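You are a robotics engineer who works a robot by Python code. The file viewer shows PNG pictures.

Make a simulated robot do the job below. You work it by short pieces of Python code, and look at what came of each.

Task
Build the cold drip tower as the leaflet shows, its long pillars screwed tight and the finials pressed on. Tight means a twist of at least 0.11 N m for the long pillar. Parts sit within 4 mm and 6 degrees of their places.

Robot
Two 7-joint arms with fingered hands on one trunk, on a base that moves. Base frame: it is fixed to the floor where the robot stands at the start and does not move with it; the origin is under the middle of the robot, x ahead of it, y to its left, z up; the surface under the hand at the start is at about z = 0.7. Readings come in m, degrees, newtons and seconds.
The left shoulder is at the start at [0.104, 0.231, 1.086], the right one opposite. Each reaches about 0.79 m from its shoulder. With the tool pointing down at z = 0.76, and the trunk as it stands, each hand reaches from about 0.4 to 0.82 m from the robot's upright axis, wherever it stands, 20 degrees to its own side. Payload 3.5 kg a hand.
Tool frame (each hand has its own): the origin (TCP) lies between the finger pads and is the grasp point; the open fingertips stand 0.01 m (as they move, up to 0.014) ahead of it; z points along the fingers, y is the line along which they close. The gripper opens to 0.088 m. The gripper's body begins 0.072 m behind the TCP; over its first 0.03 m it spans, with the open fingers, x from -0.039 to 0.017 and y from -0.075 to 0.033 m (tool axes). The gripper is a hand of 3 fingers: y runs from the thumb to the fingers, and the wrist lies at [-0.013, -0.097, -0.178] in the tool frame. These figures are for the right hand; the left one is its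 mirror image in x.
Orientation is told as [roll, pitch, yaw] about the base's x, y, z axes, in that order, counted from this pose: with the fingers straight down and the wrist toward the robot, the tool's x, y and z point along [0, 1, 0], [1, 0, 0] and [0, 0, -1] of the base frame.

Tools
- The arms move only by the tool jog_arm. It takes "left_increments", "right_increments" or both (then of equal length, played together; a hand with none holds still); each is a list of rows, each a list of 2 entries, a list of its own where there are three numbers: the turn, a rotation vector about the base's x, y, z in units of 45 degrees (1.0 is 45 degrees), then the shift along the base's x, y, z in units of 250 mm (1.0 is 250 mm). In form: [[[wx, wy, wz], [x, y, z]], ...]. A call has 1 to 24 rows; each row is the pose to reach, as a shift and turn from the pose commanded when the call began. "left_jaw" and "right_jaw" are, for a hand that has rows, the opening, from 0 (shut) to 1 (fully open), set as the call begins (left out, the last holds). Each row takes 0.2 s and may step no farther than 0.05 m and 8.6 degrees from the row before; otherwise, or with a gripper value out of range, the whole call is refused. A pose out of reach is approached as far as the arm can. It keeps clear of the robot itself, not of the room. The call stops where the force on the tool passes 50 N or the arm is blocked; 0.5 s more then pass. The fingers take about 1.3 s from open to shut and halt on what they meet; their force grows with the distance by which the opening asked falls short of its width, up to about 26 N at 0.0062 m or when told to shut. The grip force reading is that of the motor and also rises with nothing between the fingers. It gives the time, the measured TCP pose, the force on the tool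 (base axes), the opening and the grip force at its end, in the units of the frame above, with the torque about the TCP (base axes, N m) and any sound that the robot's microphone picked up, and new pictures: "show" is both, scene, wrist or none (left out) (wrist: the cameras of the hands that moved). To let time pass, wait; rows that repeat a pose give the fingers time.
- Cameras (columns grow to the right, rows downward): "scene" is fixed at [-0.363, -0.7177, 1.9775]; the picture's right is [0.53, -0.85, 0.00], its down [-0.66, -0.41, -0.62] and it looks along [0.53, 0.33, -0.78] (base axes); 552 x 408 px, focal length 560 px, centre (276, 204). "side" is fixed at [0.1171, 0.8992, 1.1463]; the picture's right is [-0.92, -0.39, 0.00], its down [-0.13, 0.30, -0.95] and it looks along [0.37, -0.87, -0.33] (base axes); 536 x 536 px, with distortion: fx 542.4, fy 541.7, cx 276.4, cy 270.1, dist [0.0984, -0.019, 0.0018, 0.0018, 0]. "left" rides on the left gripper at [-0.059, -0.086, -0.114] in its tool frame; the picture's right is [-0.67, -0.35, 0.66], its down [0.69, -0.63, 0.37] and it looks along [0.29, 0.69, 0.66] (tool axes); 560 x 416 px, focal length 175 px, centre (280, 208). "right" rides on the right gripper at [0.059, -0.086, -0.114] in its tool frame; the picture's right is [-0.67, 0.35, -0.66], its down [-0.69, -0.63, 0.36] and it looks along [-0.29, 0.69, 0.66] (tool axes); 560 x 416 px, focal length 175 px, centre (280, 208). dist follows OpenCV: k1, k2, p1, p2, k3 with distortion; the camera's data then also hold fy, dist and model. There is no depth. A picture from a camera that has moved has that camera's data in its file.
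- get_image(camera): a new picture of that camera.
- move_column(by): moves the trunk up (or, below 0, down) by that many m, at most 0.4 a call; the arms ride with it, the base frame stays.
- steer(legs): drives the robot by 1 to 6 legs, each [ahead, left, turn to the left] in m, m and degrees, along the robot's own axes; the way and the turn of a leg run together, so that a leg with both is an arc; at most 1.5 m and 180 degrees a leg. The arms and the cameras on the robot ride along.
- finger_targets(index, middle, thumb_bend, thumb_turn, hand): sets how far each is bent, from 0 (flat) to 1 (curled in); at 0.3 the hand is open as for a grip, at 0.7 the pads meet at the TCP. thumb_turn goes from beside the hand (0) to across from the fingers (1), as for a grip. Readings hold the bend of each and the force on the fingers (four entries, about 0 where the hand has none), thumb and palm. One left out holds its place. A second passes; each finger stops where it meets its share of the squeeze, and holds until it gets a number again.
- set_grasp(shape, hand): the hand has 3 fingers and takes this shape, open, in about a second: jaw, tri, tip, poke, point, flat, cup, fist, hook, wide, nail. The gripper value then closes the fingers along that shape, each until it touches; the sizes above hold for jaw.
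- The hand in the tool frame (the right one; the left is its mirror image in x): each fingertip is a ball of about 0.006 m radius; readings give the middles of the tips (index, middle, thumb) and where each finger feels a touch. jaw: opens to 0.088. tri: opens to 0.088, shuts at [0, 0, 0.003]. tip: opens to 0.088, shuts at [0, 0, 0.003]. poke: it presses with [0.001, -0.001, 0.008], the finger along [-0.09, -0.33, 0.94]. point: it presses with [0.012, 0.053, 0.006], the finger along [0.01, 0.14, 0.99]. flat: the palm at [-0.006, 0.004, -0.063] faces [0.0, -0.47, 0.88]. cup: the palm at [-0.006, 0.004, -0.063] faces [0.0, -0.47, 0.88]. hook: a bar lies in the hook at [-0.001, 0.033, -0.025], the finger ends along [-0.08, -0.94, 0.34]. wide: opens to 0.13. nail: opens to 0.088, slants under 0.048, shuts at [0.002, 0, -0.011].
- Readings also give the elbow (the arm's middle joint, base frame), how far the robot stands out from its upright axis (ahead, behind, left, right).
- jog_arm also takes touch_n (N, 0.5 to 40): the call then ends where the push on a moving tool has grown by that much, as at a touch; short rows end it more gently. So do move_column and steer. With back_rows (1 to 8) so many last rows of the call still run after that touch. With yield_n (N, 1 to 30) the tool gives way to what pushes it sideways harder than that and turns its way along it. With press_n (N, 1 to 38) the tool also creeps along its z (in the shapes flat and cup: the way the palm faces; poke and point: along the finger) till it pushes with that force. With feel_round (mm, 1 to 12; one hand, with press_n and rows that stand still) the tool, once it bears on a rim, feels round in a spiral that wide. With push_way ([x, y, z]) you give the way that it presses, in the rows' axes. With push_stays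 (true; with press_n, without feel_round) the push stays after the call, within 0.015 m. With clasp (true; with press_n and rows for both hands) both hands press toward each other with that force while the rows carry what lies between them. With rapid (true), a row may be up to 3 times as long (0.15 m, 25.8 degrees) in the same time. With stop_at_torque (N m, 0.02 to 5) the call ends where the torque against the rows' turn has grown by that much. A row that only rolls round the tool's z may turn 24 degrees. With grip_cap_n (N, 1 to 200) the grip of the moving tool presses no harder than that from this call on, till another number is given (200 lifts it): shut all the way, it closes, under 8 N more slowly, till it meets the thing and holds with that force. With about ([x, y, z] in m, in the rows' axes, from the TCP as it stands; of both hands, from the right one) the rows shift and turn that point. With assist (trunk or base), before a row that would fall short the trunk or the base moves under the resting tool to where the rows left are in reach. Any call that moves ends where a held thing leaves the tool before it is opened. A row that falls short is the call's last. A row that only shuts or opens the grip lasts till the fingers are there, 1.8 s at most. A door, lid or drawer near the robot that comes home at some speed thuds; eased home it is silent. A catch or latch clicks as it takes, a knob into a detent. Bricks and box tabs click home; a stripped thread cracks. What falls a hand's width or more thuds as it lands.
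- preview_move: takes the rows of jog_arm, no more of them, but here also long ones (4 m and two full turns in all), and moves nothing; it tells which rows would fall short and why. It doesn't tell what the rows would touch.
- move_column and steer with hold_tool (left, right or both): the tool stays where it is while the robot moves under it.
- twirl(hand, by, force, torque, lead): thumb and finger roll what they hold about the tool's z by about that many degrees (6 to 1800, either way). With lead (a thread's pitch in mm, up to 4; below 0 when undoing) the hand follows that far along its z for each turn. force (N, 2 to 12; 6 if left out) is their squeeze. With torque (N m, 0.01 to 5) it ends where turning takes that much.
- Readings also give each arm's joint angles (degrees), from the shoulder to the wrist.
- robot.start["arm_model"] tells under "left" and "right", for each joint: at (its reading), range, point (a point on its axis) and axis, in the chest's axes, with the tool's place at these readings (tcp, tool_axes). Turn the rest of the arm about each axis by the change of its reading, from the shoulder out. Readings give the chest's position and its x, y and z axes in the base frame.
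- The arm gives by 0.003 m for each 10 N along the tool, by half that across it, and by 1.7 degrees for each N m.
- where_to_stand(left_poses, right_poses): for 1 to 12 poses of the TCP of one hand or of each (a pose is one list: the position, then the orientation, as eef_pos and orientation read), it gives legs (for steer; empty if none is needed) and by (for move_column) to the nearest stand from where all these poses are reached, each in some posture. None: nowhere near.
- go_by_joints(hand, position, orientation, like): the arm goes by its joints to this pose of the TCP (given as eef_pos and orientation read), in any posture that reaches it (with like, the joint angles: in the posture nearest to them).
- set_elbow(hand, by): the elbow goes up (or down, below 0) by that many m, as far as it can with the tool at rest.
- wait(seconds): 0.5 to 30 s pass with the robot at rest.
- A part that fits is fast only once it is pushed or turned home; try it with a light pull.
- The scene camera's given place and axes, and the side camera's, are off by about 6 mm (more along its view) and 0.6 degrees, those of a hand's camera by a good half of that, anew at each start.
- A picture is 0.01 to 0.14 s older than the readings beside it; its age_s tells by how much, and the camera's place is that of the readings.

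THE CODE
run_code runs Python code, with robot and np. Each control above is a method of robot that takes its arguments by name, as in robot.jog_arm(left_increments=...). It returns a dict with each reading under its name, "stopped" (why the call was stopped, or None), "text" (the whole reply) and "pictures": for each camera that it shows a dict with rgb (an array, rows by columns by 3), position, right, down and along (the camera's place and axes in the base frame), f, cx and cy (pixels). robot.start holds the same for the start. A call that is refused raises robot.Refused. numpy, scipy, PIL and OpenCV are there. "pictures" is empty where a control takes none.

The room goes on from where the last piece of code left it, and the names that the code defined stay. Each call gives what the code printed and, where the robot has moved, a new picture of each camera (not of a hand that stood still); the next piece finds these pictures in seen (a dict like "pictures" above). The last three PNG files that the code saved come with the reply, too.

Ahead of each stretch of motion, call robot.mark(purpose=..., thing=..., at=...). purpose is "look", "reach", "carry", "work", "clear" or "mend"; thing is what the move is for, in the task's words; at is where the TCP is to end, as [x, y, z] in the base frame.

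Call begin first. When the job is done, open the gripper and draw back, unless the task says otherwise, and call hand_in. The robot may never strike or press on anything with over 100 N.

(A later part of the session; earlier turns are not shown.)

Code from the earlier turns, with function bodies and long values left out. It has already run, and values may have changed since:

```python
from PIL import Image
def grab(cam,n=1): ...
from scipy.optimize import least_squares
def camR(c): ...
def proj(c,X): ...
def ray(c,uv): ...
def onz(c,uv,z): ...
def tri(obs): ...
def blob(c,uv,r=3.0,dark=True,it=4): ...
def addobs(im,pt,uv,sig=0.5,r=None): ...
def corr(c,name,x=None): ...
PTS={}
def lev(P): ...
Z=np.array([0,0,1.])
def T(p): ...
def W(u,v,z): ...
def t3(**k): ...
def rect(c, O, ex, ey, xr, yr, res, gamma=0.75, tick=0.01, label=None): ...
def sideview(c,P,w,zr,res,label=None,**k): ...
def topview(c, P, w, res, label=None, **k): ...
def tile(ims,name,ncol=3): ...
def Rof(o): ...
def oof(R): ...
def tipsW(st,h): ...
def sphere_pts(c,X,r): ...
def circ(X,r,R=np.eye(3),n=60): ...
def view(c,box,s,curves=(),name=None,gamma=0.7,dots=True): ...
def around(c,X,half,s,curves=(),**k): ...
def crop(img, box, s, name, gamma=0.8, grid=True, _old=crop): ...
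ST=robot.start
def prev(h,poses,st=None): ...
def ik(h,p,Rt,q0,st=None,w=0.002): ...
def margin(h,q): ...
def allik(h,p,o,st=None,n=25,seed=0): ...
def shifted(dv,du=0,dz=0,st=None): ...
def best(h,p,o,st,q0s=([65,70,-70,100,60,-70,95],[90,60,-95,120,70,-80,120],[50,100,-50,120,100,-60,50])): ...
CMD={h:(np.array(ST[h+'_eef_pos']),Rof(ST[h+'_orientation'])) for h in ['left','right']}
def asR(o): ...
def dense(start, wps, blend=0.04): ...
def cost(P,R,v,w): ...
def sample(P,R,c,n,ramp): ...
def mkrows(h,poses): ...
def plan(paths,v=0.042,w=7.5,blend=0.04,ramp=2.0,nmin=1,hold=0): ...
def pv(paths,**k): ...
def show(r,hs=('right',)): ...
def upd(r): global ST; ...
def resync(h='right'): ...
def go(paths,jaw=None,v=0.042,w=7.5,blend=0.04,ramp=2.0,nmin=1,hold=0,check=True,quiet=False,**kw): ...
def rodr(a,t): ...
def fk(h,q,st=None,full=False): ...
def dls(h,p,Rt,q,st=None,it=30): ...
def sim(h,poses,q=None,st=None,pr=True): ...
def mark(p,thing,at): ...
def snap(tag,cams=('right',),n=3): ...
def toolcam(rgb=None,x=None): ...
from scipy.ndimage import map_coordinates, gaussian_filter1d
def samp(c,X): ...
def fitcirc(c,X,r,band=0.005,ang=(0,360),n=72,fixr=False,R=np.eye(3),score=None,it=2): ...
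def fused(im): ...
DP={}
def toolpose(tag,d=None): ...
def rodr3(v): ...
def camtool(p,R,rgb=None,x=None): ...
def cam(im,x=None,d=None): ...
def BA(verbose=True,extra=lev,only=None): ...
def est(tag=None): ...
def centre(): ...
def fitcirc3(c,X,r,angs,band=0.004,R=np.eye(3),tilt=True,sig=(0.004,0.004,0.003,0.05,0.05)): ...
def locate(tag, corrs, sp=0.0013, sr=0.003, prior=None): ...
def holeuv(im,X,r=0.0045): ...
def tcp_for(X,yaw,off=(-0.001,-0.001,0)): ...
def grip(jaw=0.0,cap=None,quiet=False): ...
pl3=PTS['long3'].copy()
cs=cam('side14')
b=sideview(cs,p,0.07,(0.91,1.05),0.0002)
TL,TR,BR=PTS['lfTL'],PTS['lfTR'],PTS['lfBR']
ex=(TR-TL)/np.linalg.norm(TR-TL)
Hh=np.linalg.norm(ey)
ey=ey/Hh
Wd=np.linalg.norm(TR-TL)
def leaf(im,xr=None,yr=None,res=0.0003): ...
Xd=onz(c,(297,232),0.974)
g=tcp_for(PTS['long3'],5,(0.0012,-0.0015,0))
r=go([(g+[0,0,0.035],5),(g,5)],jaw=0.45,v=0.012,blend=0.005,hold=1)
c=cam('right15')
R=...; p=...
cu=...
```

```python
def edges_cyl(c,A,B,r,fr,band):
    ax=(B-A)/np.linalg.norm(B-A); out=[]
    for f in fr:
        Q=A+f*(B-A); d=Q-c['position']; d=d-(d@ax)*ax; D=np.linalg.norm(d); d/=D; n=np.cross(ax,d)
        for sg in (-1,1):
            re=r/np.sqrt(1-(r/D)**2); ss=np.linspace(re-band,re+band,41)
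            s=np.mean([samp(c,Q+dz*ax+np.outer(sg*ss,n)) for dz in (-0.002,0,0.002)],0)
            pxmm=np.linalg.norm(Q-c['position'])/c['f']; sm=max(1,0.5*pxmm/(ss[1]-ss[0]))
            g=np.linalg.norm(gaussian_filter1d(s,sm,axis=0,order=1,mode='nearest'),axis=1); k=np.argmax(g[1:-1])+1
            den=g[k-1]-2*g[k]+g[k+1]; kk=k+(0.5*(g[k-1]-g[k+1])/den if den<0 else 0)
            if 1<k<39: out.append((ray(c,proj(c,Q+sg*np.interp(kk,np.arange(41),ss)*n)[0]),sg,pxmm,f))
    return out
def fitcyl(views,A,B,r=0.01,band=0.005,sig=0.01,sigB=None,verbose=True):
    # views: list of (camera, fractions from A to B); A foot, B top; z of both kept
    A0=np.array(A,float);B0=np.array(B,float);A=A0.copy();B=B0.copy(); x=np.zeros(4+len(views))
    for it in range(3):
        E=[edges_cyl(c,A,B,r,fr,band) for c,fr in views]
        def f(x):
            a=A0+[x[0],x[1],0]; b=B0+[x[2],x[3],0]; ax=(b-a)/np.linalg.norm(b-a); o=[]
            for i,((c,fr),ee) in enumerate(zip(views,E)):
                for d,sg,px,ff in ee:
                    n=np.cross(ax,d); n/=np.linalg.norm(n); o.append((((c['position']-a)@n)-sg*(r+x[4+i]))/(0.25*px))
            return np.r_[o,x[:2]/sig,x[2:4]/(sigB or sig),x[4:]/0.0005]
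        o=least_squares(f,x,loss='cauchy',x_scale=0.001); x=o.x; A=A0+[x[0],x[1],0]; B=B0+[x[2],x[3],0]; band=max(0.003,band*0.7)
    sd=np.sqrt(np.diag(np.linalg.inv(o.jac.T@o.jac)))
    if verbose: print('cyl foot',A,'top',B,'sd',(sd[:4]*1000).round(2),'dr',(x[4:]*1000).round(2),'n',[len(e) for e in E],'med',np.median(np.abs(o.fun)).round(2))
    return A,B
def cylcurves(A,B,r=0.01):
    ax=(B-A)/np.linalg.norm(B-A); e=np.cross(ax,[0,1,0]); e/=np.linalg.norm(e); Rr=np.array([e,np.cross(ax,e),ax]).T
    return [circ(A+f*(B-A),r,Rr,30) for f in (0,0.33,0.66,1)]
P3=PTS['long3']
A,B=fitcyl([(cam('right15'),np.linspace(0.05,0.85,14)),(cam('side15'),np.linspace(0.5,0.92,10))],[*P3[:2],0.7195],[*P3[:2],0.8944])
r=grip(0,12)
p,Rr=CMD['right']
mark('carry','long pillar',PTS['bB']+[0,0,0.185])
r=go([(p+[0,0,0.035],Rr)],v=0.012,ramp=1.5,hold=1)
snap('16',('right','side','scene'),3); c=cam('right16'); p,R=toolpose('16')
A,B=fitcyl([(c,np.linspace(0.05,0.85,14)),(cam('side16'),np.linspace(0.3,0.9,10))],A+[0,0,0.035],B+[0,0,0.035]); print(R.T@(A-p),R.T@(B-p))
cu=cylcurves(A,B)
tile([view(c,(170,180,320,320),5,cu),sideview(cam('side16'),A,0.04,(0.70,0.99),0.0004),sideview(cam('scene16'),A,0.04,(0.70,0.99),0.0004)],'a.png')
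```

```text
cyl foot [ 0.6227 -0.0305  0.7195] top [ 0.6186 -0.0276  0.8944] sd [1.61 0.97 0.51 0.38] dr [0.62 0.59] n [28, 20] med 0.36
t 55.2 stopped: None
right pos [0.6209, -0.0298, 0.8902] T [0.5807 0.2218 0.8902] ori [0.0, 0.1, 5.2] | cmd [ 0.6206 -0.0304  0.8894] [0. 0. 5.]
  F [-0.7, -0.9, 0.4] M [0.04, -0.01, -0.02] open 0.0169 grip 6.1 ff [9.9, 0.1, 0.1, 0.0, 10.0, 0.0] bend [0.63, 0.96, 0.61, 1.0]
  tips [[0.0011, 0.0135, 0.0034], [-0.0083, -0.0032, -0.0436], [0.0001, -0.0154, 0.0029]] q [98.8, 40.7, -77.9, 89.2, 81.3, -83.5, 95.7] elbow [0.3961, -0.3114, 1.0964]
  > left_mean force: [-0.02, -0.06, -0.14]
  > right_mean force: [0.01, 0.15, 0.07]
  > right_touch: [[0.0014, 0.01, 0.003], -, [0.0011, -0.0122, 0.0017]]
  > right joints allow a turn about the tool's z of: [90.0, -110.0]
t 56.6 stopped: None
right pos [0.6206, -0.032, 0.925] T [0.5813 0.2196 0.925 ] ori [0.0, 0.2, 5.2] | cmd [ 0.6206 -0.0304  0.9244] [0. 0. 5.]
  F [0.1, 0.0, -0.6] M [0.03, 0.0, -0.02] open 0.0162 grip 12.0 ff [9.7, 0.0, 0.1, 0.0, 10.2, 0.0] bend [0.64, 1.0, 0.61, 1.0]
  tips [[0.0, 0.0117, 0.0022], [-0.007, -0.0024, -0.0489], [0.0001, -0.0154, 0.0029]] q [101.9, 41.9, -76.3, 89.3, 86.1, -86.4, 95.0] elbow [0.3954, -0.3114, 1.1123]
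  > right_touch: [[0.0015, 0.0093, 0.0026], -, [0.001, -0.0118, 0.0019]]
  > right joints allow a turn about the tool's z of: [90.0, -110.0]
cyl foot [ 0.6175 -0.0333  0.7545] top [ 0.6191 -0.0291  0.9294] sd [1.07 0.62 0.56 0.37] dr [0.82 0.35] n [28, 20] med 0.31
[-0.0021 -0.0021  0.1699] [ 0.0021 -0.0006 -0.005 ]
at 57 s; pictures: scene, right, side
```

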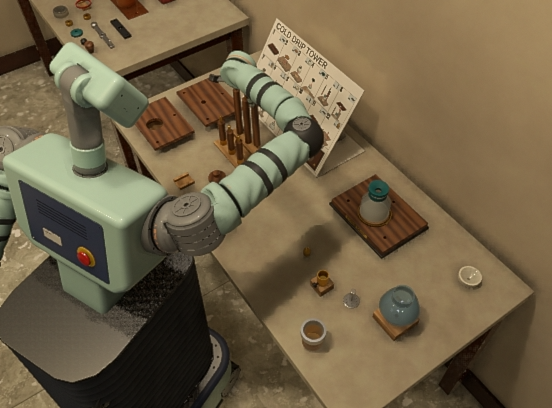

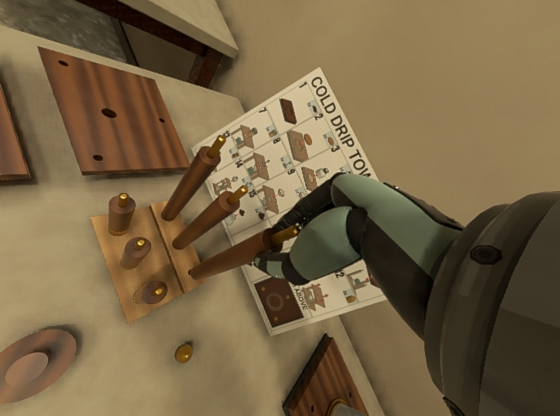

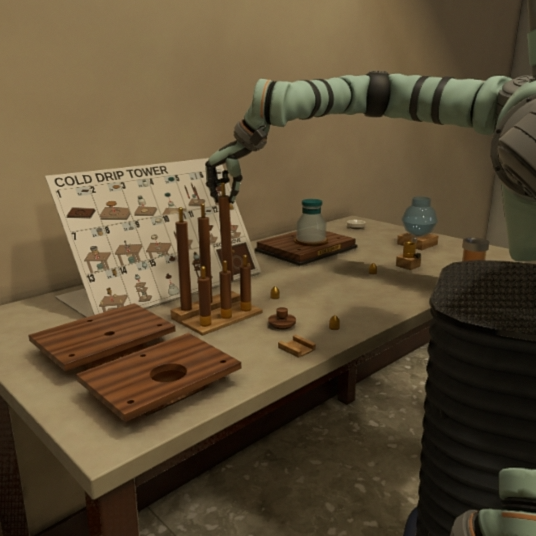

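```python
foot_t=R.T@(A-p); top_t=R.T@(B-p)
yw=-15
tgt=PTS['bB']+[0,0,0.024]-asR(yw)@foot_t
p0=CMD['right'][0]
path=[(p0+[0,-0.02,0.09],3,0.07),(tgt+[0,0.01,0.15],yw,0.06),(tgt,yw)]
r=go(path,v=0.035,hold=1)
snap('17',('right','side','scene'),3)
p,R=locate('17',[(PTS[k],holeuv('right17',PTS[k]),0.3) for k in ['bL','bR']]); c=cam('right17')
A,B=fitcyl([(c,np.linspace(0.05,0.85,14)),(cam('side17'),np.linspace(0.05,0.85,14))],p+R@foot_t,p+R@top_t); print(R.T@(A-p),R.T@(B-p),'foot-hole',A-PTS['bB'])
cu=cylcurves(A,B)+[circ(PTS['bB'],0.0045)]
tile([view(c,(160,200,310,320),5,cu),sideview(cam('side17'),A,0.04,(0.70,0.96),0.0004),sideview(cam('scene17'),A,0.04,(0.70,0.96),0.0004)],'a.png')
```

```text
t 61.7 stopped: None
right pos [0.6481, -0.4725, 0.9229] T [ 0.7832 -0.1728  0.9229] ori [0.1, 0.1, -14.9] | cmd [ 0.6477 -0.4723  0.9233] [  0.   0. -15.]
  F [0.7, 0.1, -0.1] M [0.0, -0.04, 0.0] open 0.0167 grip 12.2 ff [10.3, 0.0, 0.0, 0.0, 10.5, 0.0] bend [0.64, 1.0, 0.61, 1.0]
  tips [[0.0009, 0.0114, 0.0027], [-0.007, -0.0024, -0.0489], [0.001, -0.016, 0.0026]] q [82.7, 82.3, -69.2, 74.5, 96.0, -63.7, 50.2] elbow [0.2637, -0.4884, 1.1178]
  > right_touch: [[0.0012, 0.0085, 0.0032], -, [0.0012, -0.0117, 0.0017]]
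  > right joints allow a turn about the tool's z of: [90.0, -60.0]
locate 17 [ 0.6489 -0.4724  0.9229] [  0.15   0.1  -14.84] shift [-0.1 -0.   0.2] res [-0.  0.  0. -0.]
cyl foot [ 0.6437 -0.4698  0.753 ] top [ 0.6487 -0.4679  0.9279] sd [0.59 0.7  0.68 0.75] dr [0.67 0.37] n [28, 28] med 0.36
[ 0.0007 -0.0055  0.17  ] [ 0.0043 -0.0013 -0.005 ] foot-hole [-0.0014  0.0039  0.0236]
at 62 s; pictures: scene, right, side
```

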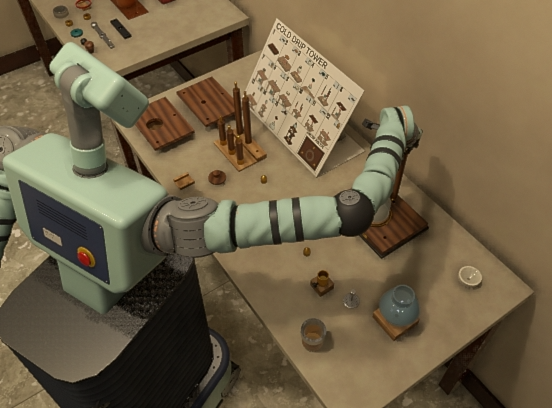

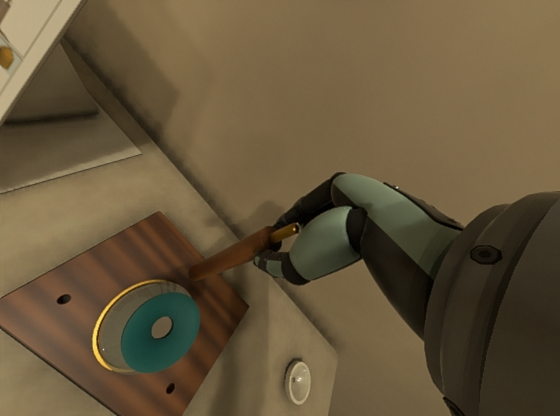

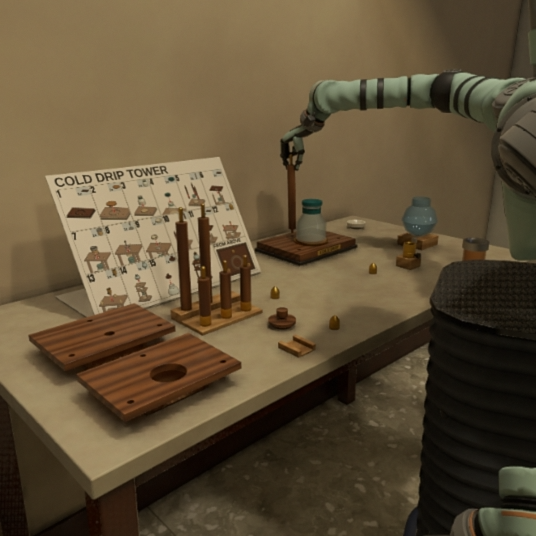

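View /workdir/runs/start0/a.png

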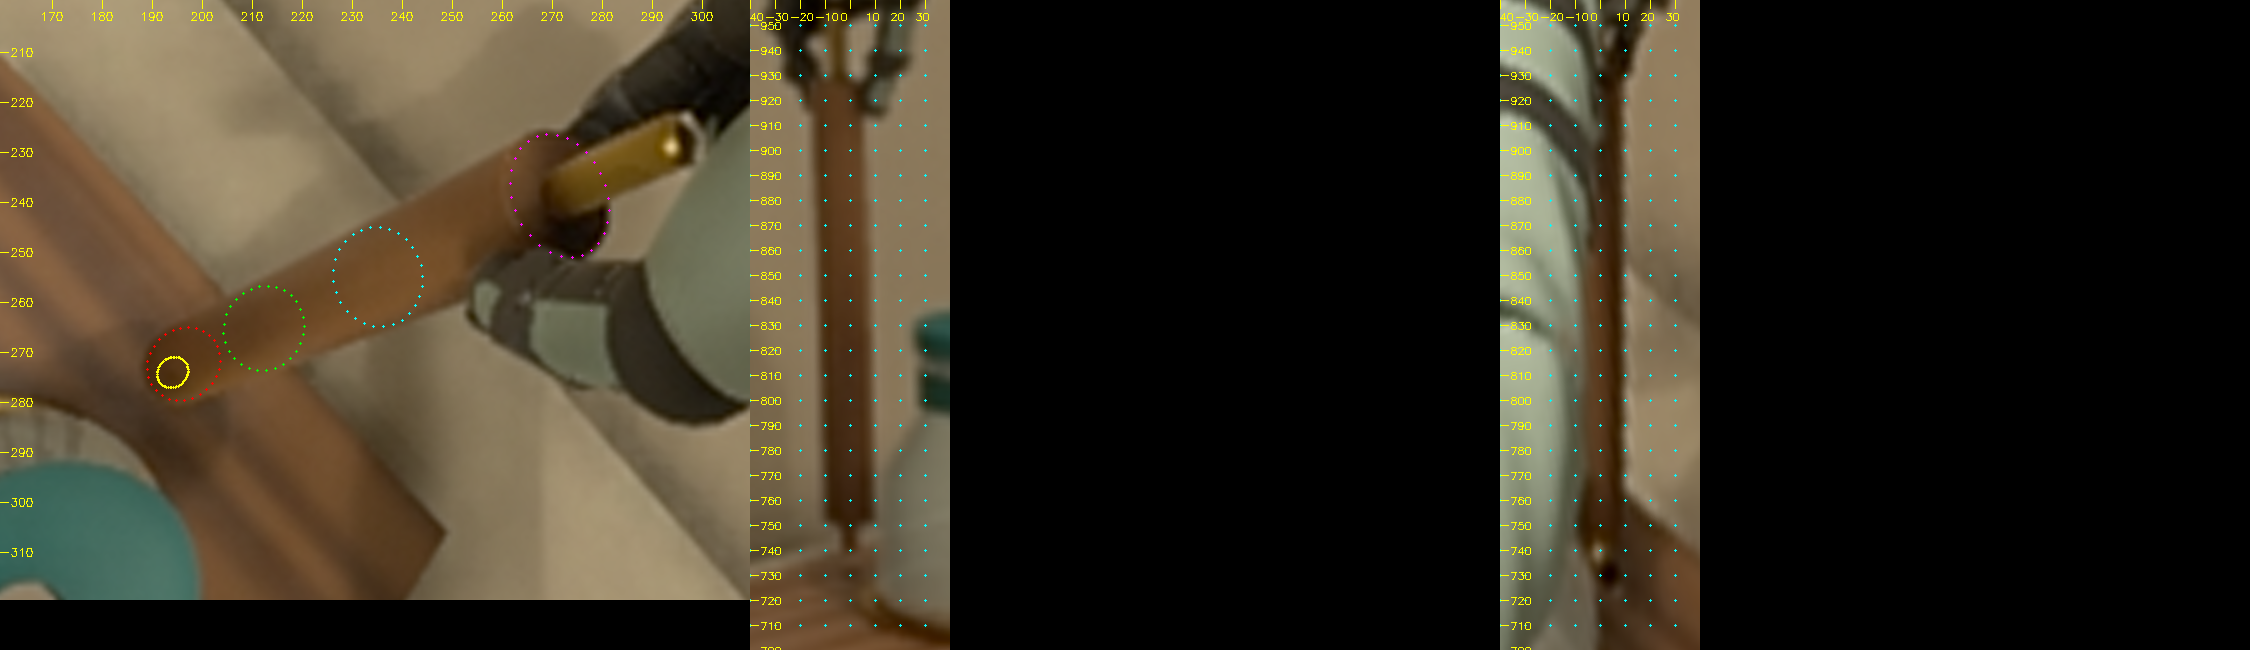

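```python
def tile(ims,name,ncol=3):
    rows=[ims[i:i+ncol] for i in range(0,len(ims),ncol)]
    Wt=max(sum(i.shape[1] for i in r) for r in rows); Ht=sum(max(i.shape[0] for i in r) for r in rows)
    o=np.zeros((Ht,Wt,3),np.uint8); y=0
    for r in rows:
        x=0
        for i in r: o[y:y+i.shape[0],x:x+i.shape[1]]=i; x+=i.shape[1]
        y+=max(i.shape[0] for i in r)
    im=Image.fromarray(o)
    if max(im.size)>1900: s=1900/max(im.size); im=im.resize((int(im.width*s),int(im.height*s)),Image.LANCZOS)
    im.save(name)
def plumb(A,B):
    ax=(B-A)/np.linalg.norm(B-A); w=np.cross(ax,Z); return rodr3(w/np.linalg.norm(w)*np.arcsin(np.linalg.norm(w)))
pc,Rc=CMD['right']; print('cmd-actual',pc-p)
Q=plumb(A,B); hole=PTS['bB']
pn=hole+[0,0,0.021]-Q@(A-p)
CMD['right']=(0.5*(pc+p),Rc)
Rn=Q@Rc
r=go([(pn,Rn)],v=0.004,ramp=1,hold=1)
snap('18',('right','side','scene'),2)
p,R=locate('18',[(PTS[k],holeuv('right18',PTS[k]),0.3) for k in ['bL','bR']]); c=cam('right18')
A,B=fitcyl([(c,np.linspace(0.05,0.85,14)),(cam('side18'),np.linspace(0.05,0.85,14))],hole+[0,0,0.021],hole+[0,0,0.196]); print(R.T@(A-p),R.T@(B-p),'foot-hole',A-hole,'top-hole',B-hole)
tile([view(cam(i),(180,210,310,290),5) for i in ['right16','right18']]+[sideview(cam('side18'),hole,0.025,(0.715,0.775),0.00015),sideview(cam('scene18'),hole,0.025,(0.715,0.775),0.00015)],'a.png',4)
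```

```text
cmd-actual [-0.0013  0.0001  0.0004]
t 62.5 stopped: None
right pos [0.6473, -0.4793, 0.9219] T [ 0.7852 -0.1794  0.9219] ori [1.1, -1.2, -14.9] | cmd [ 0.6454 -0.4782  0.9203] [  1.   -1.4 -15. ]
  F [0.1, 0.9, -0.6] M [0.04, -0.02, -0.01] open 0.0167 grip 11.6 ff [10.4, 0.0, 0.1, 0.0, 10.6, 0.0] bend [0.64, 1.0, 0.61, 1.0]
  tips [[0.0009, 0.0114, 0.0027], [-0.007, -0.0024, -0.0489], [0.001, -0.016, 0.0026]] q [81.2, 83.6, -68.7, 75.3, 95.6, -60.9, 49.2] elbow [0.2586, -0.4907, 1.1139]
  > right_touch: [[0.0028, 0.0088, 0.0022], -, [0.001, -0.0119, 0.0019]]
  > right joints allow a turn about the tool's z of: [100.0, -60.0]
locate 18 [ 0.6466 -0.479   0.9216] [  1.16  -1.14 -14.85] shift [-0.5 -0.1  0.4] res [-0. -0.  0.  0.]
cyl foot [ 0.6453 -0.4757  0.7504] top [ 0.6458 -0.4743  0.9254] sd [0.65 0.71 0.64 0.7 ] dr [0.61 0.47] n [28, 28] med 0.3
[-0.0006 -0.0055  0.1712] [ 0.0045 -0.0019 -0.0037] foot-hole [ 0.0002 -0.002   0.021 ] top-hole [ 0.0007 -0.0005  0.196 ]
at 63 s; pictures: scene, right, side, a.png
```

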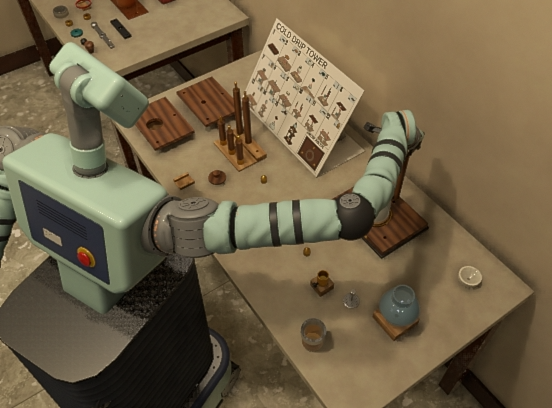

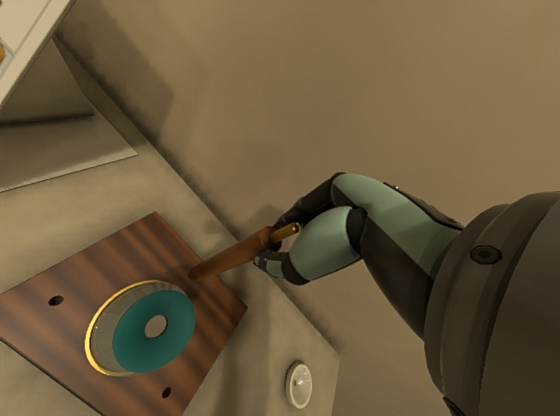

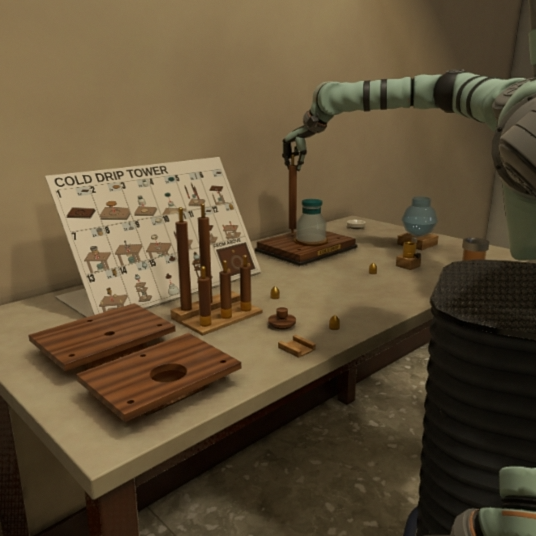

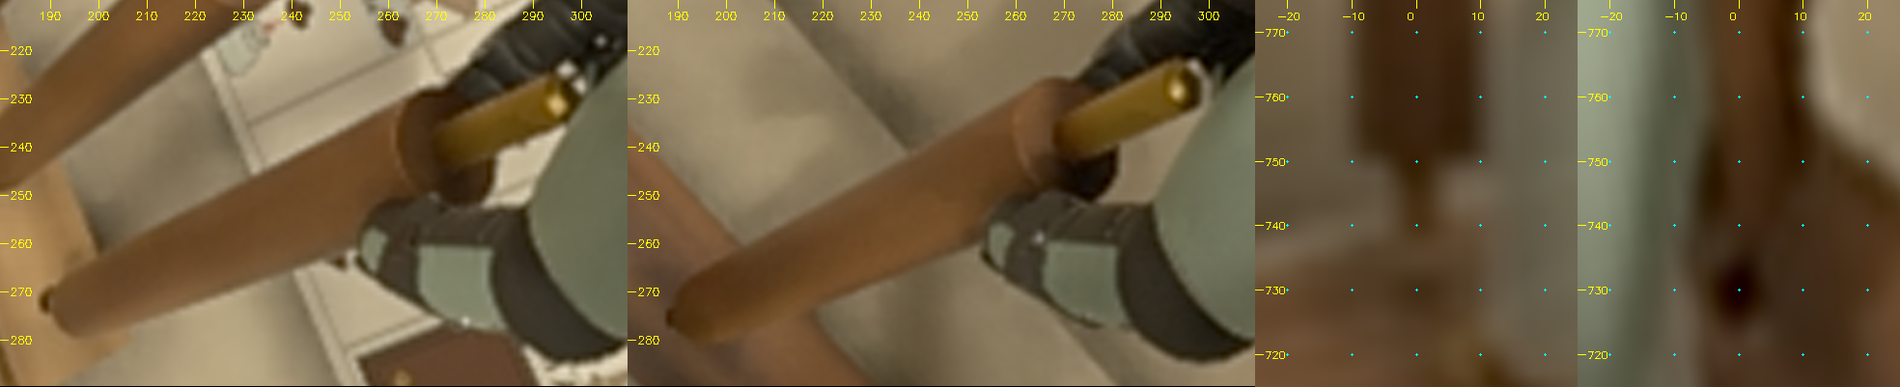

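```python
pc,Rc=CMD['right']; d=np.array([-0.0001,0.0015,0])
r=go([(pc+d+[0,0,-0.004],Rc),(pc+d+[0,0,-0.022],Rc)],v=0.003,ramp=0,blend=0.002,touch_n=3.5)
def pillar_look(tag,hole,zfoot,fr=np.linspace(0.05,0.85,14),use=('bL','bR'),img=True):
    global p,R,A,B
    snap(tag,('right','side','scene'),2)
    p,R=locate(tag,[(PTS[k],holeuv('right'+tag,PTS[k]),0.3) for k in use]) if use else toolpose_(tag); c=cam('right'+tag)
    A,B=fitcyl([(c,fr),(cam('side'+tag),fr)],hole+[0,0,zfoot],hole+[0,0,zfoot+0.175]); print('tool',R.T@(A-p),R.T@(B-p),'foot-hole',A-hole,'top-hole',B-hole)
    if img: tile([view(c,(180,200,310,290),5,cylcurves(A,B)),sideview(cam('side'+tag),hole,0.025,(0.715,0.785),0.00015),sideview(cam('scene'+tag),hole,0.025,(0.715,0.785),0.00015),sideview(cam('side'+tag),hole,0.025,(0.89,0.96),0.00015)],'a.png',4)
def toolpose_(tag): cam('right'+tag); return toolpose(tag)
pillar_look('19',hole,ST['right_eef_pos'][2]-0.171-0.7294)
```

```text
t 64.8 stopped: stopped in row 8 (right hand): the force on the tool changed by as much as was asked; the commanded pose now lies on the row's line, as far along as the tool got
right pos [0.6451, -0.4786, 0.9032] T [ 0.7829 -0.1796  0.9032] ori [1.0, -1.1, -14.9] | cmd [ 0.6451 -0.4786  0.9032] [  1.   -1.1 -14.9]
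  F [-0.3, -2.1, 1.1] M [0.0, -0.01, 0.0] open 0.0164 grip 12.3 ff [11.7, 0.0, 0.0, 0.0, 11.2, 0.1] bend [0.64, 1.0, 0.61, 1.0]
  tips [[0.0009, 0.0114, 0.0027], [-0.007, -0.0024, -0.0489], [0.001, -0.016, 0.0026]] q [79.3, 83.1, -68.9, 75.8, 93.5, -58.5, 50.0] elbow [0.2598, -0.4926, 1.1076]
  > right_touch: [[0.0019, 0.0095, 0.0021], -, [0.0005, -0.0121, 0.0021]]
  > right joints allow a turn about the tool's z of: [100.0, -60.0]
  > stopped in row 8 (right hand): the force on the tool changed by as much as was asked; the commanded pose now lies on the row's line, as far along as the tool got
locate 19 [ 0.6453 -0.4779  0.9032] [  1.08  -1.11 -14.84] shift [0.  0.  0.1] res [-0. -0.  0.  0.]
cyl foot [ 0.6442 -0.4732  0.7322] top [ 0.645  -0.474   0.9072] sd [0.65 0.82 0.65 0.8 ] dr [0.56 0.39] n [28, 28] med 0.27
tool [ 0.0011 -0.0056  0.171 ] [ 0.0037 -0.0013 -0.0039] foot-hole [-0.0009  0.0006  0.0028] top-hole [-0.0001 -0.0003  0.1778]
at 65 s; pictures: scene, right, side, a.png
```

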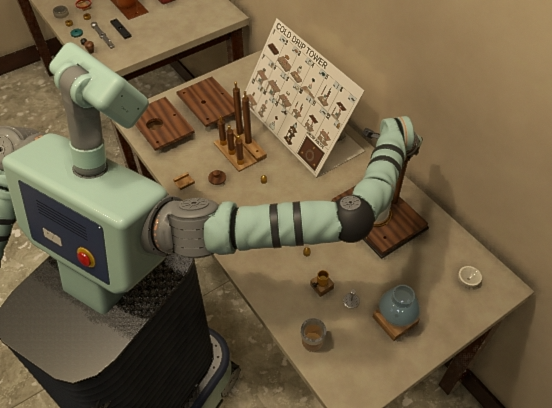

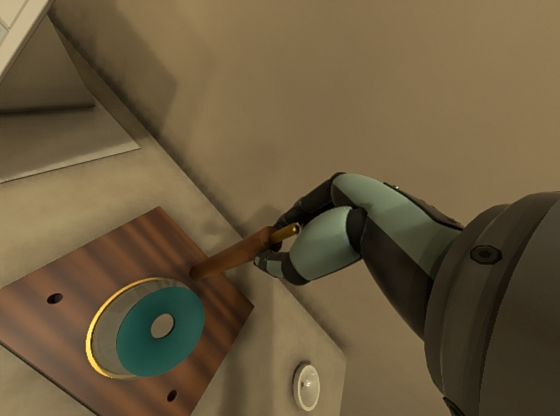

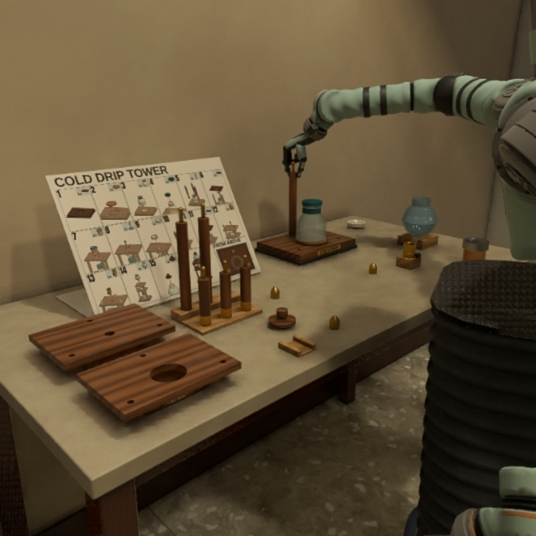

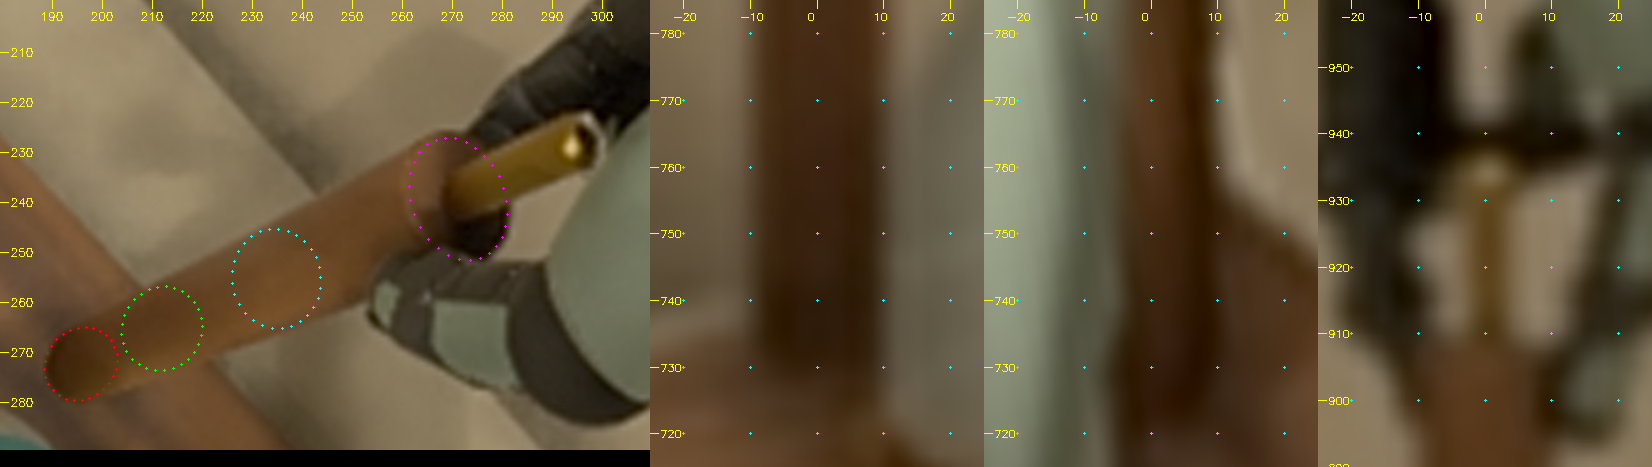

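```python
mark('work','long pillar',p)
r=upd(robot.twirl(hand='right',by=180,force=7,torque=0.14,lead=1.25)); show(r); print([k for k in r.keys() if not k.startswith(('left','right'))])
pillar_look('20',hole,0.002)
```

```text
t 77.5 stopped: None
right pos [0.6444, -0.4775, 0.9023] T [ 0.7818 -0.1789  0.9023] ori [1.0, -1.1, -14.9] | cmd [ 0.6451 -0.4786  0.9032] [  1.   -1.1 -14.9]
  F [0.3, 0.0, -0.5] M [0.04, -0.01, 0.01] open 0.023 grip 0.0 ff [0.1, 0.1, 0.0, 0.1, 0.0, 0.1] bend [0.61, 0.96, 0.61, 1.0]
  tips [[0.008, 0.0159, 0.0037], [-0.0059, -0.0016, -0.0428], [-0.0069, -0.0181, 0.0018]] q [79.2, 83.1, -68.9, 76.0, 93.4, -58.4, 50.1] elbow [0.2598, -0.4926, 1.1076]
  > fingers rolled: 186.0
  > strokes: 6
['stopped', 'text', 'time', 'trunk travel left (down, up)', 'robot x, y, heading', 'stands out', 'chest position', 'chest axes', 'fingers rolled', 'strokes', 'pictures']
locate 20 [ 0.6452 -0.4774  0.9023] [  1.05  -1.07 -14.83] shift [0.3 0.1 0.3] res [-0. -0.  0.  0.]
cyl foot [ 0.6435 -0.4721  0.7314] top [ 0.6451 -0.4743  0.9064] sd [0.6  0.72 0.59 0.7 ] dr [0.49 0.54] n [28, 28] med 0.18
tool [ 0.0015 -0.0062  0.1709] [ 0.003  -0.0008 -0.0041] foot-hole [-0.0016  0.0016  0.002 ] top-hole [-0.     -0.0006  0.177 ]
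at 78 s; pictures: scene, right, side, a.png
```

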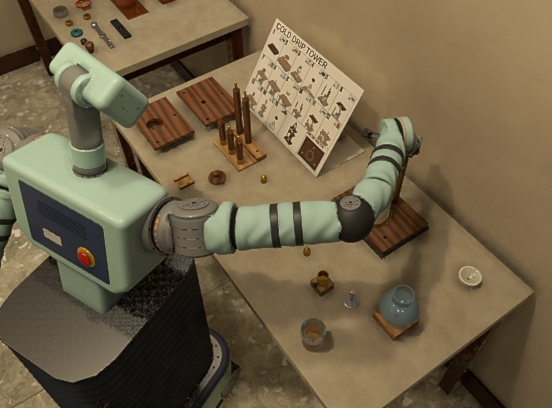

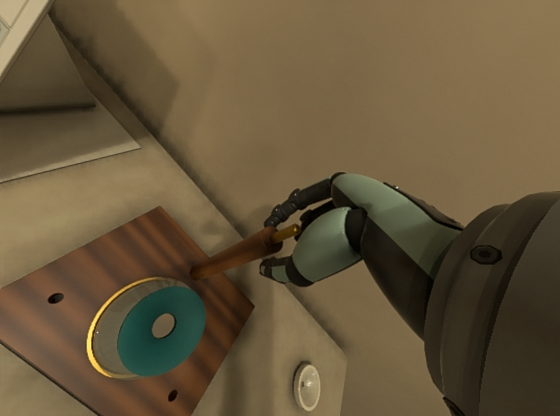

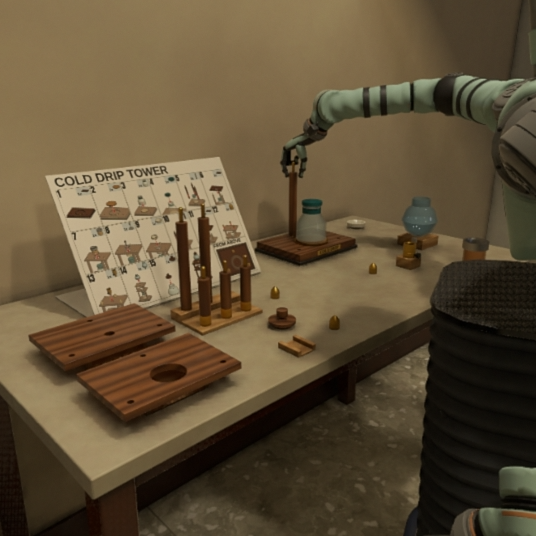

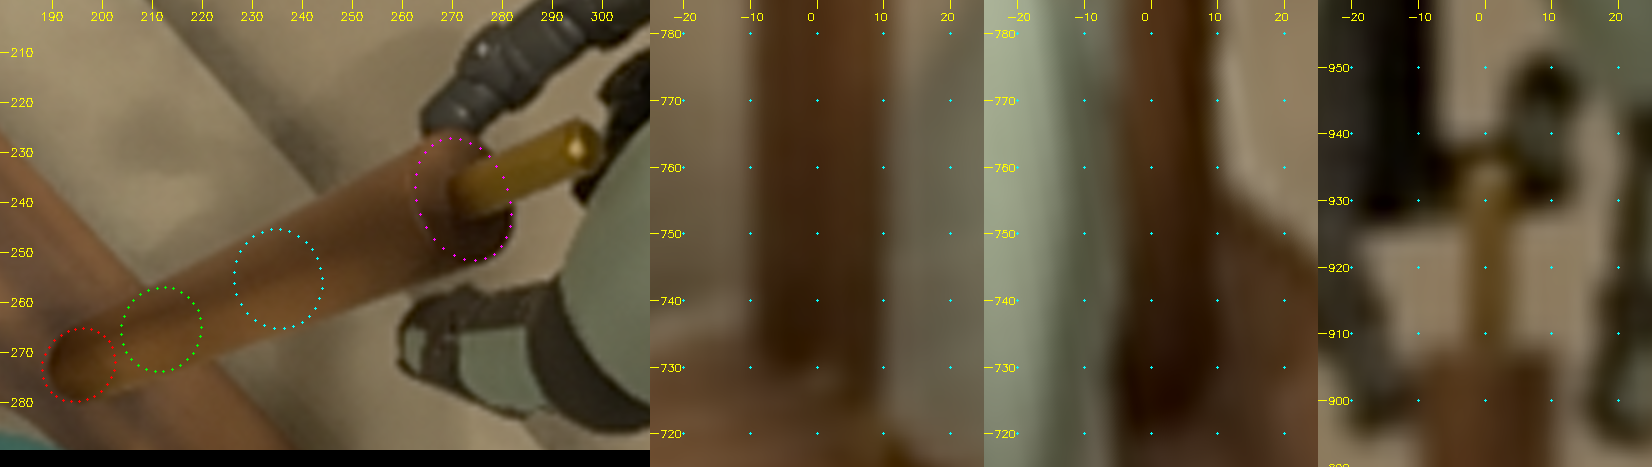

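```python
CMD['right']=(p,R)
g=tcp_for(hole,-15,(0.0007,-0.001,0)); g[2]=0.9005
r=go([(g,-15)],v=0.004,ramp=1,quiet=True)
r=upd(robot.twirl(hand='right',by=900,force=9,torque=0.15,lead=1.25)); show(r)
pillar_look('21',hole,0.0)
```

```text
t 153.0 stopped: None
right pos [0.6332, -0.4705, 0.8966] T [ 0.7688 -0.177   0.8966] ori [0.3, -0.8, -48.0] | cmd [ 0.6459 -0.4747  0.9005] [  0.   0. -15.]
  F [0.4, -1.2, 0.4] M [0.0, 0.01, 0.02] open 0.0447 grip 0.1 ff [0.1, 0.0, 0.0, 0.1, 0.1, 0.0] bend [0.49, 0.93, 0.5, 1.0]
  tips [[0.0, 0.0285, 0.0037], [-0.0071, -0.0037, -0.0391], [0.0002, -0.0279, 0.0011]] q [76.5, 77.0, -61.6, 80.4, 82.0, -88.9, 100.9] elbow [0.2762, -0.4806, 1.0882]
  > left_mean force: [-0.09, -0.05, 0.1]
  > right_mean force: [-0.47, -0.89, -0.19]
  > fingers rolled: 900.0
  > strokes: 22
locate 21 [ 0.6337 -0.4756  0.9437] [  0.2   -0.88 -50.64] shift [ 0.4 -5.  47.2] res [-0.1 -0.5  1.8  1.3]
cyl foot [ 0.6433 -0.4672  0.7294] top [ 0.643  -0.4664  0.9044] sd [0.64 1.95 0.44 1.77] dr [0.09 0.07] n [28, 28] med 0.26
tool [ 0.012  -0.0036  0.2144] [ 0.0129 -0.0018  0.0394] foot-hole [-0.0018  0.0065  0.    ] top-hole [-0.0021  0.0074  0.175 ]
at 153 s; pictures: scene, right, side, a.png
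```

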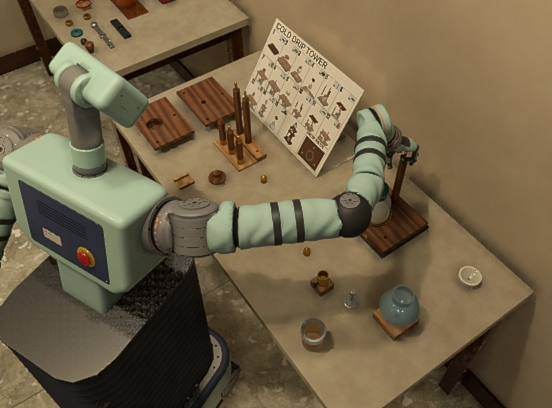

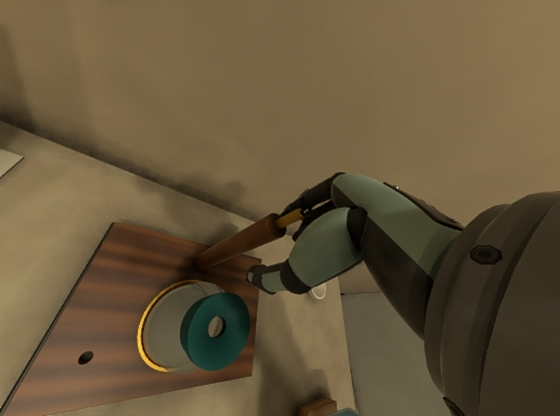

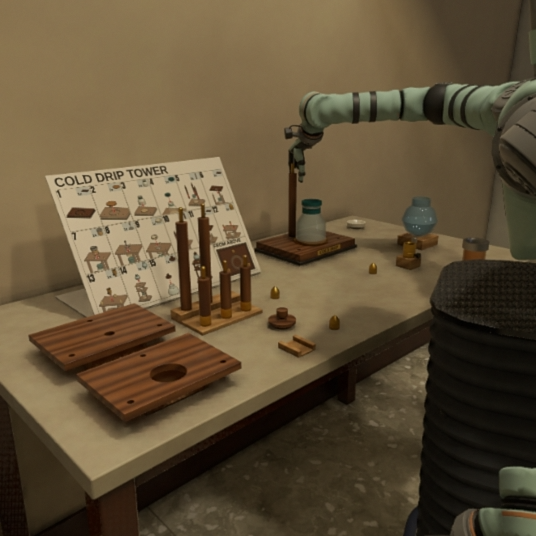

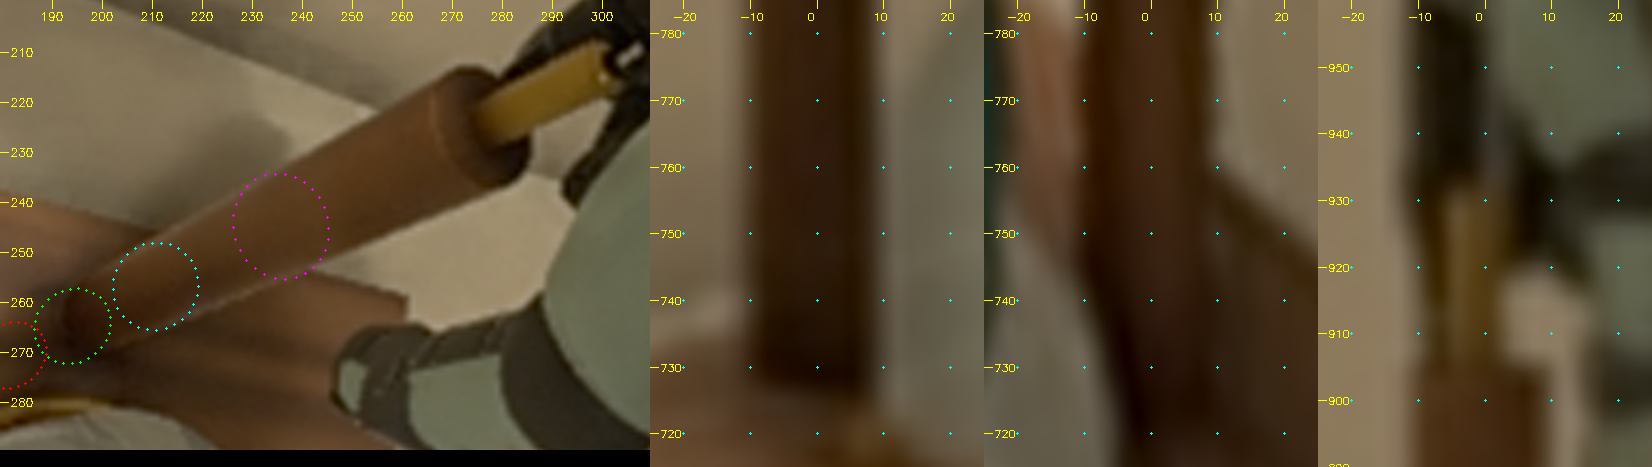

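```python
print(r['text'])
DP['21']=np.zeros(6); c=cam('right21'); p,R=toolpose('21'); print(p,oof(R),R.T@(hole-p))
ims=[]
for im in ['scene14','scene21']:
    ims.append(view(cam(im),(340,150,440,265),6,[PTS[k] for k in ['bL','bR','bB','bcBL','bcBR','bcFRb']]))
tile(ims,'a.png')
view(c,(20,190,330,416),4,[PTS[k] for k in ['bL','bR','bB','bcBL','bcBR']]+cylcurves(hole,hole+[0,0,0.175]),name='b.png')
tile([sideview(cam('side'+t),hole,0.025,(0.89,0.95),0.00015) for t in ['19','20','21']]+[sideview(cam('side'+t),hole,0.025,(0.71,0.77),0.00015) for t in ['19','20','21']],'c.png')
```

```text
time: 153.0
left_eef_pos: [0.1489, 0.4504, 0.6202]
left_orientation: [0.0, 0.1, -0.1]
left_wrist_force: [0.6, 0.3, 0.2]
left_mean force: [-0.09, -0.05, 0.1]
left_moment: [-0.01, -0.02, 0.0]
left_opening: 0.0878
left_gripper_force: 0.0
left_shape: jaw
left_bend: [0.3, 0.3, 0.3, 0.97]
left_finger forces: [0.1, 0.0, 0.0, 0.0, 0.0, 0.1]
left_fingertips: [[-0.0054, 0.0482, 0.0027], [0.0084, 0.0502, 0.0029], [0.0002, -0.0496, 0.0015]]
left_joint angles: [-35.3, 2.3, 39.9, 117.0, 81.8, -68.4, -35.0]
left_elbow: [-0.1434, 0.2581, 0.8556]
right_eef_pos: [0.6332, -0.4705, 0.8966]
right_orientation: [0.3, -0.8, -48.0]
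right_wrist_force: [0.4, -1.2, 0.4]
right_mean force: [-0.47, -0.89, -0.19]
right_moment: [0.0, 0.01, 0.02]
right_opening: 0.0447
right_gripper_force: 0.1
right_shape: tip
right_bend: [0.49, 0.93, 0.5, 1.0]
right_finger forces: [0.1, 0.0, 0.0, 0.1, 0.1, 0.0]
right_fingertips: [[0.0, 0.0285, 0.0037], [-0.0071, -0.0037, -0.0391], [0.0002, -0.0279, 0.0011]]
right_joint angles: [76.5, 77.0, -61.6, 80.4, 82.0, -88.9, 100.9]
right_elbow: [0.2762, -0.4806, 1.0882]
trunk travel left (down, up): [-0.16, 0.294]
robot x, y, heading: [-0.0019, -0.003, -0.2]
stands out: [0.671, 0.233, 0.521, 0.544]
chest position: [0.0409, -0.0003, 1.0786]
chest axes: [[0.9737, 0.0001, -0.228], [0.0, 1.0, 0.0005], [0.228, -0.0005, 0.9737]]
fingers rolled: 900.0
strokes: 22
[ 0.6332 -0.4706  0.8965] [  0.3342  -0.7623 -47.9239] [0.0057 0.0081 0.1673]
at 153 s; pictures: a.png, b.png, c.png
```

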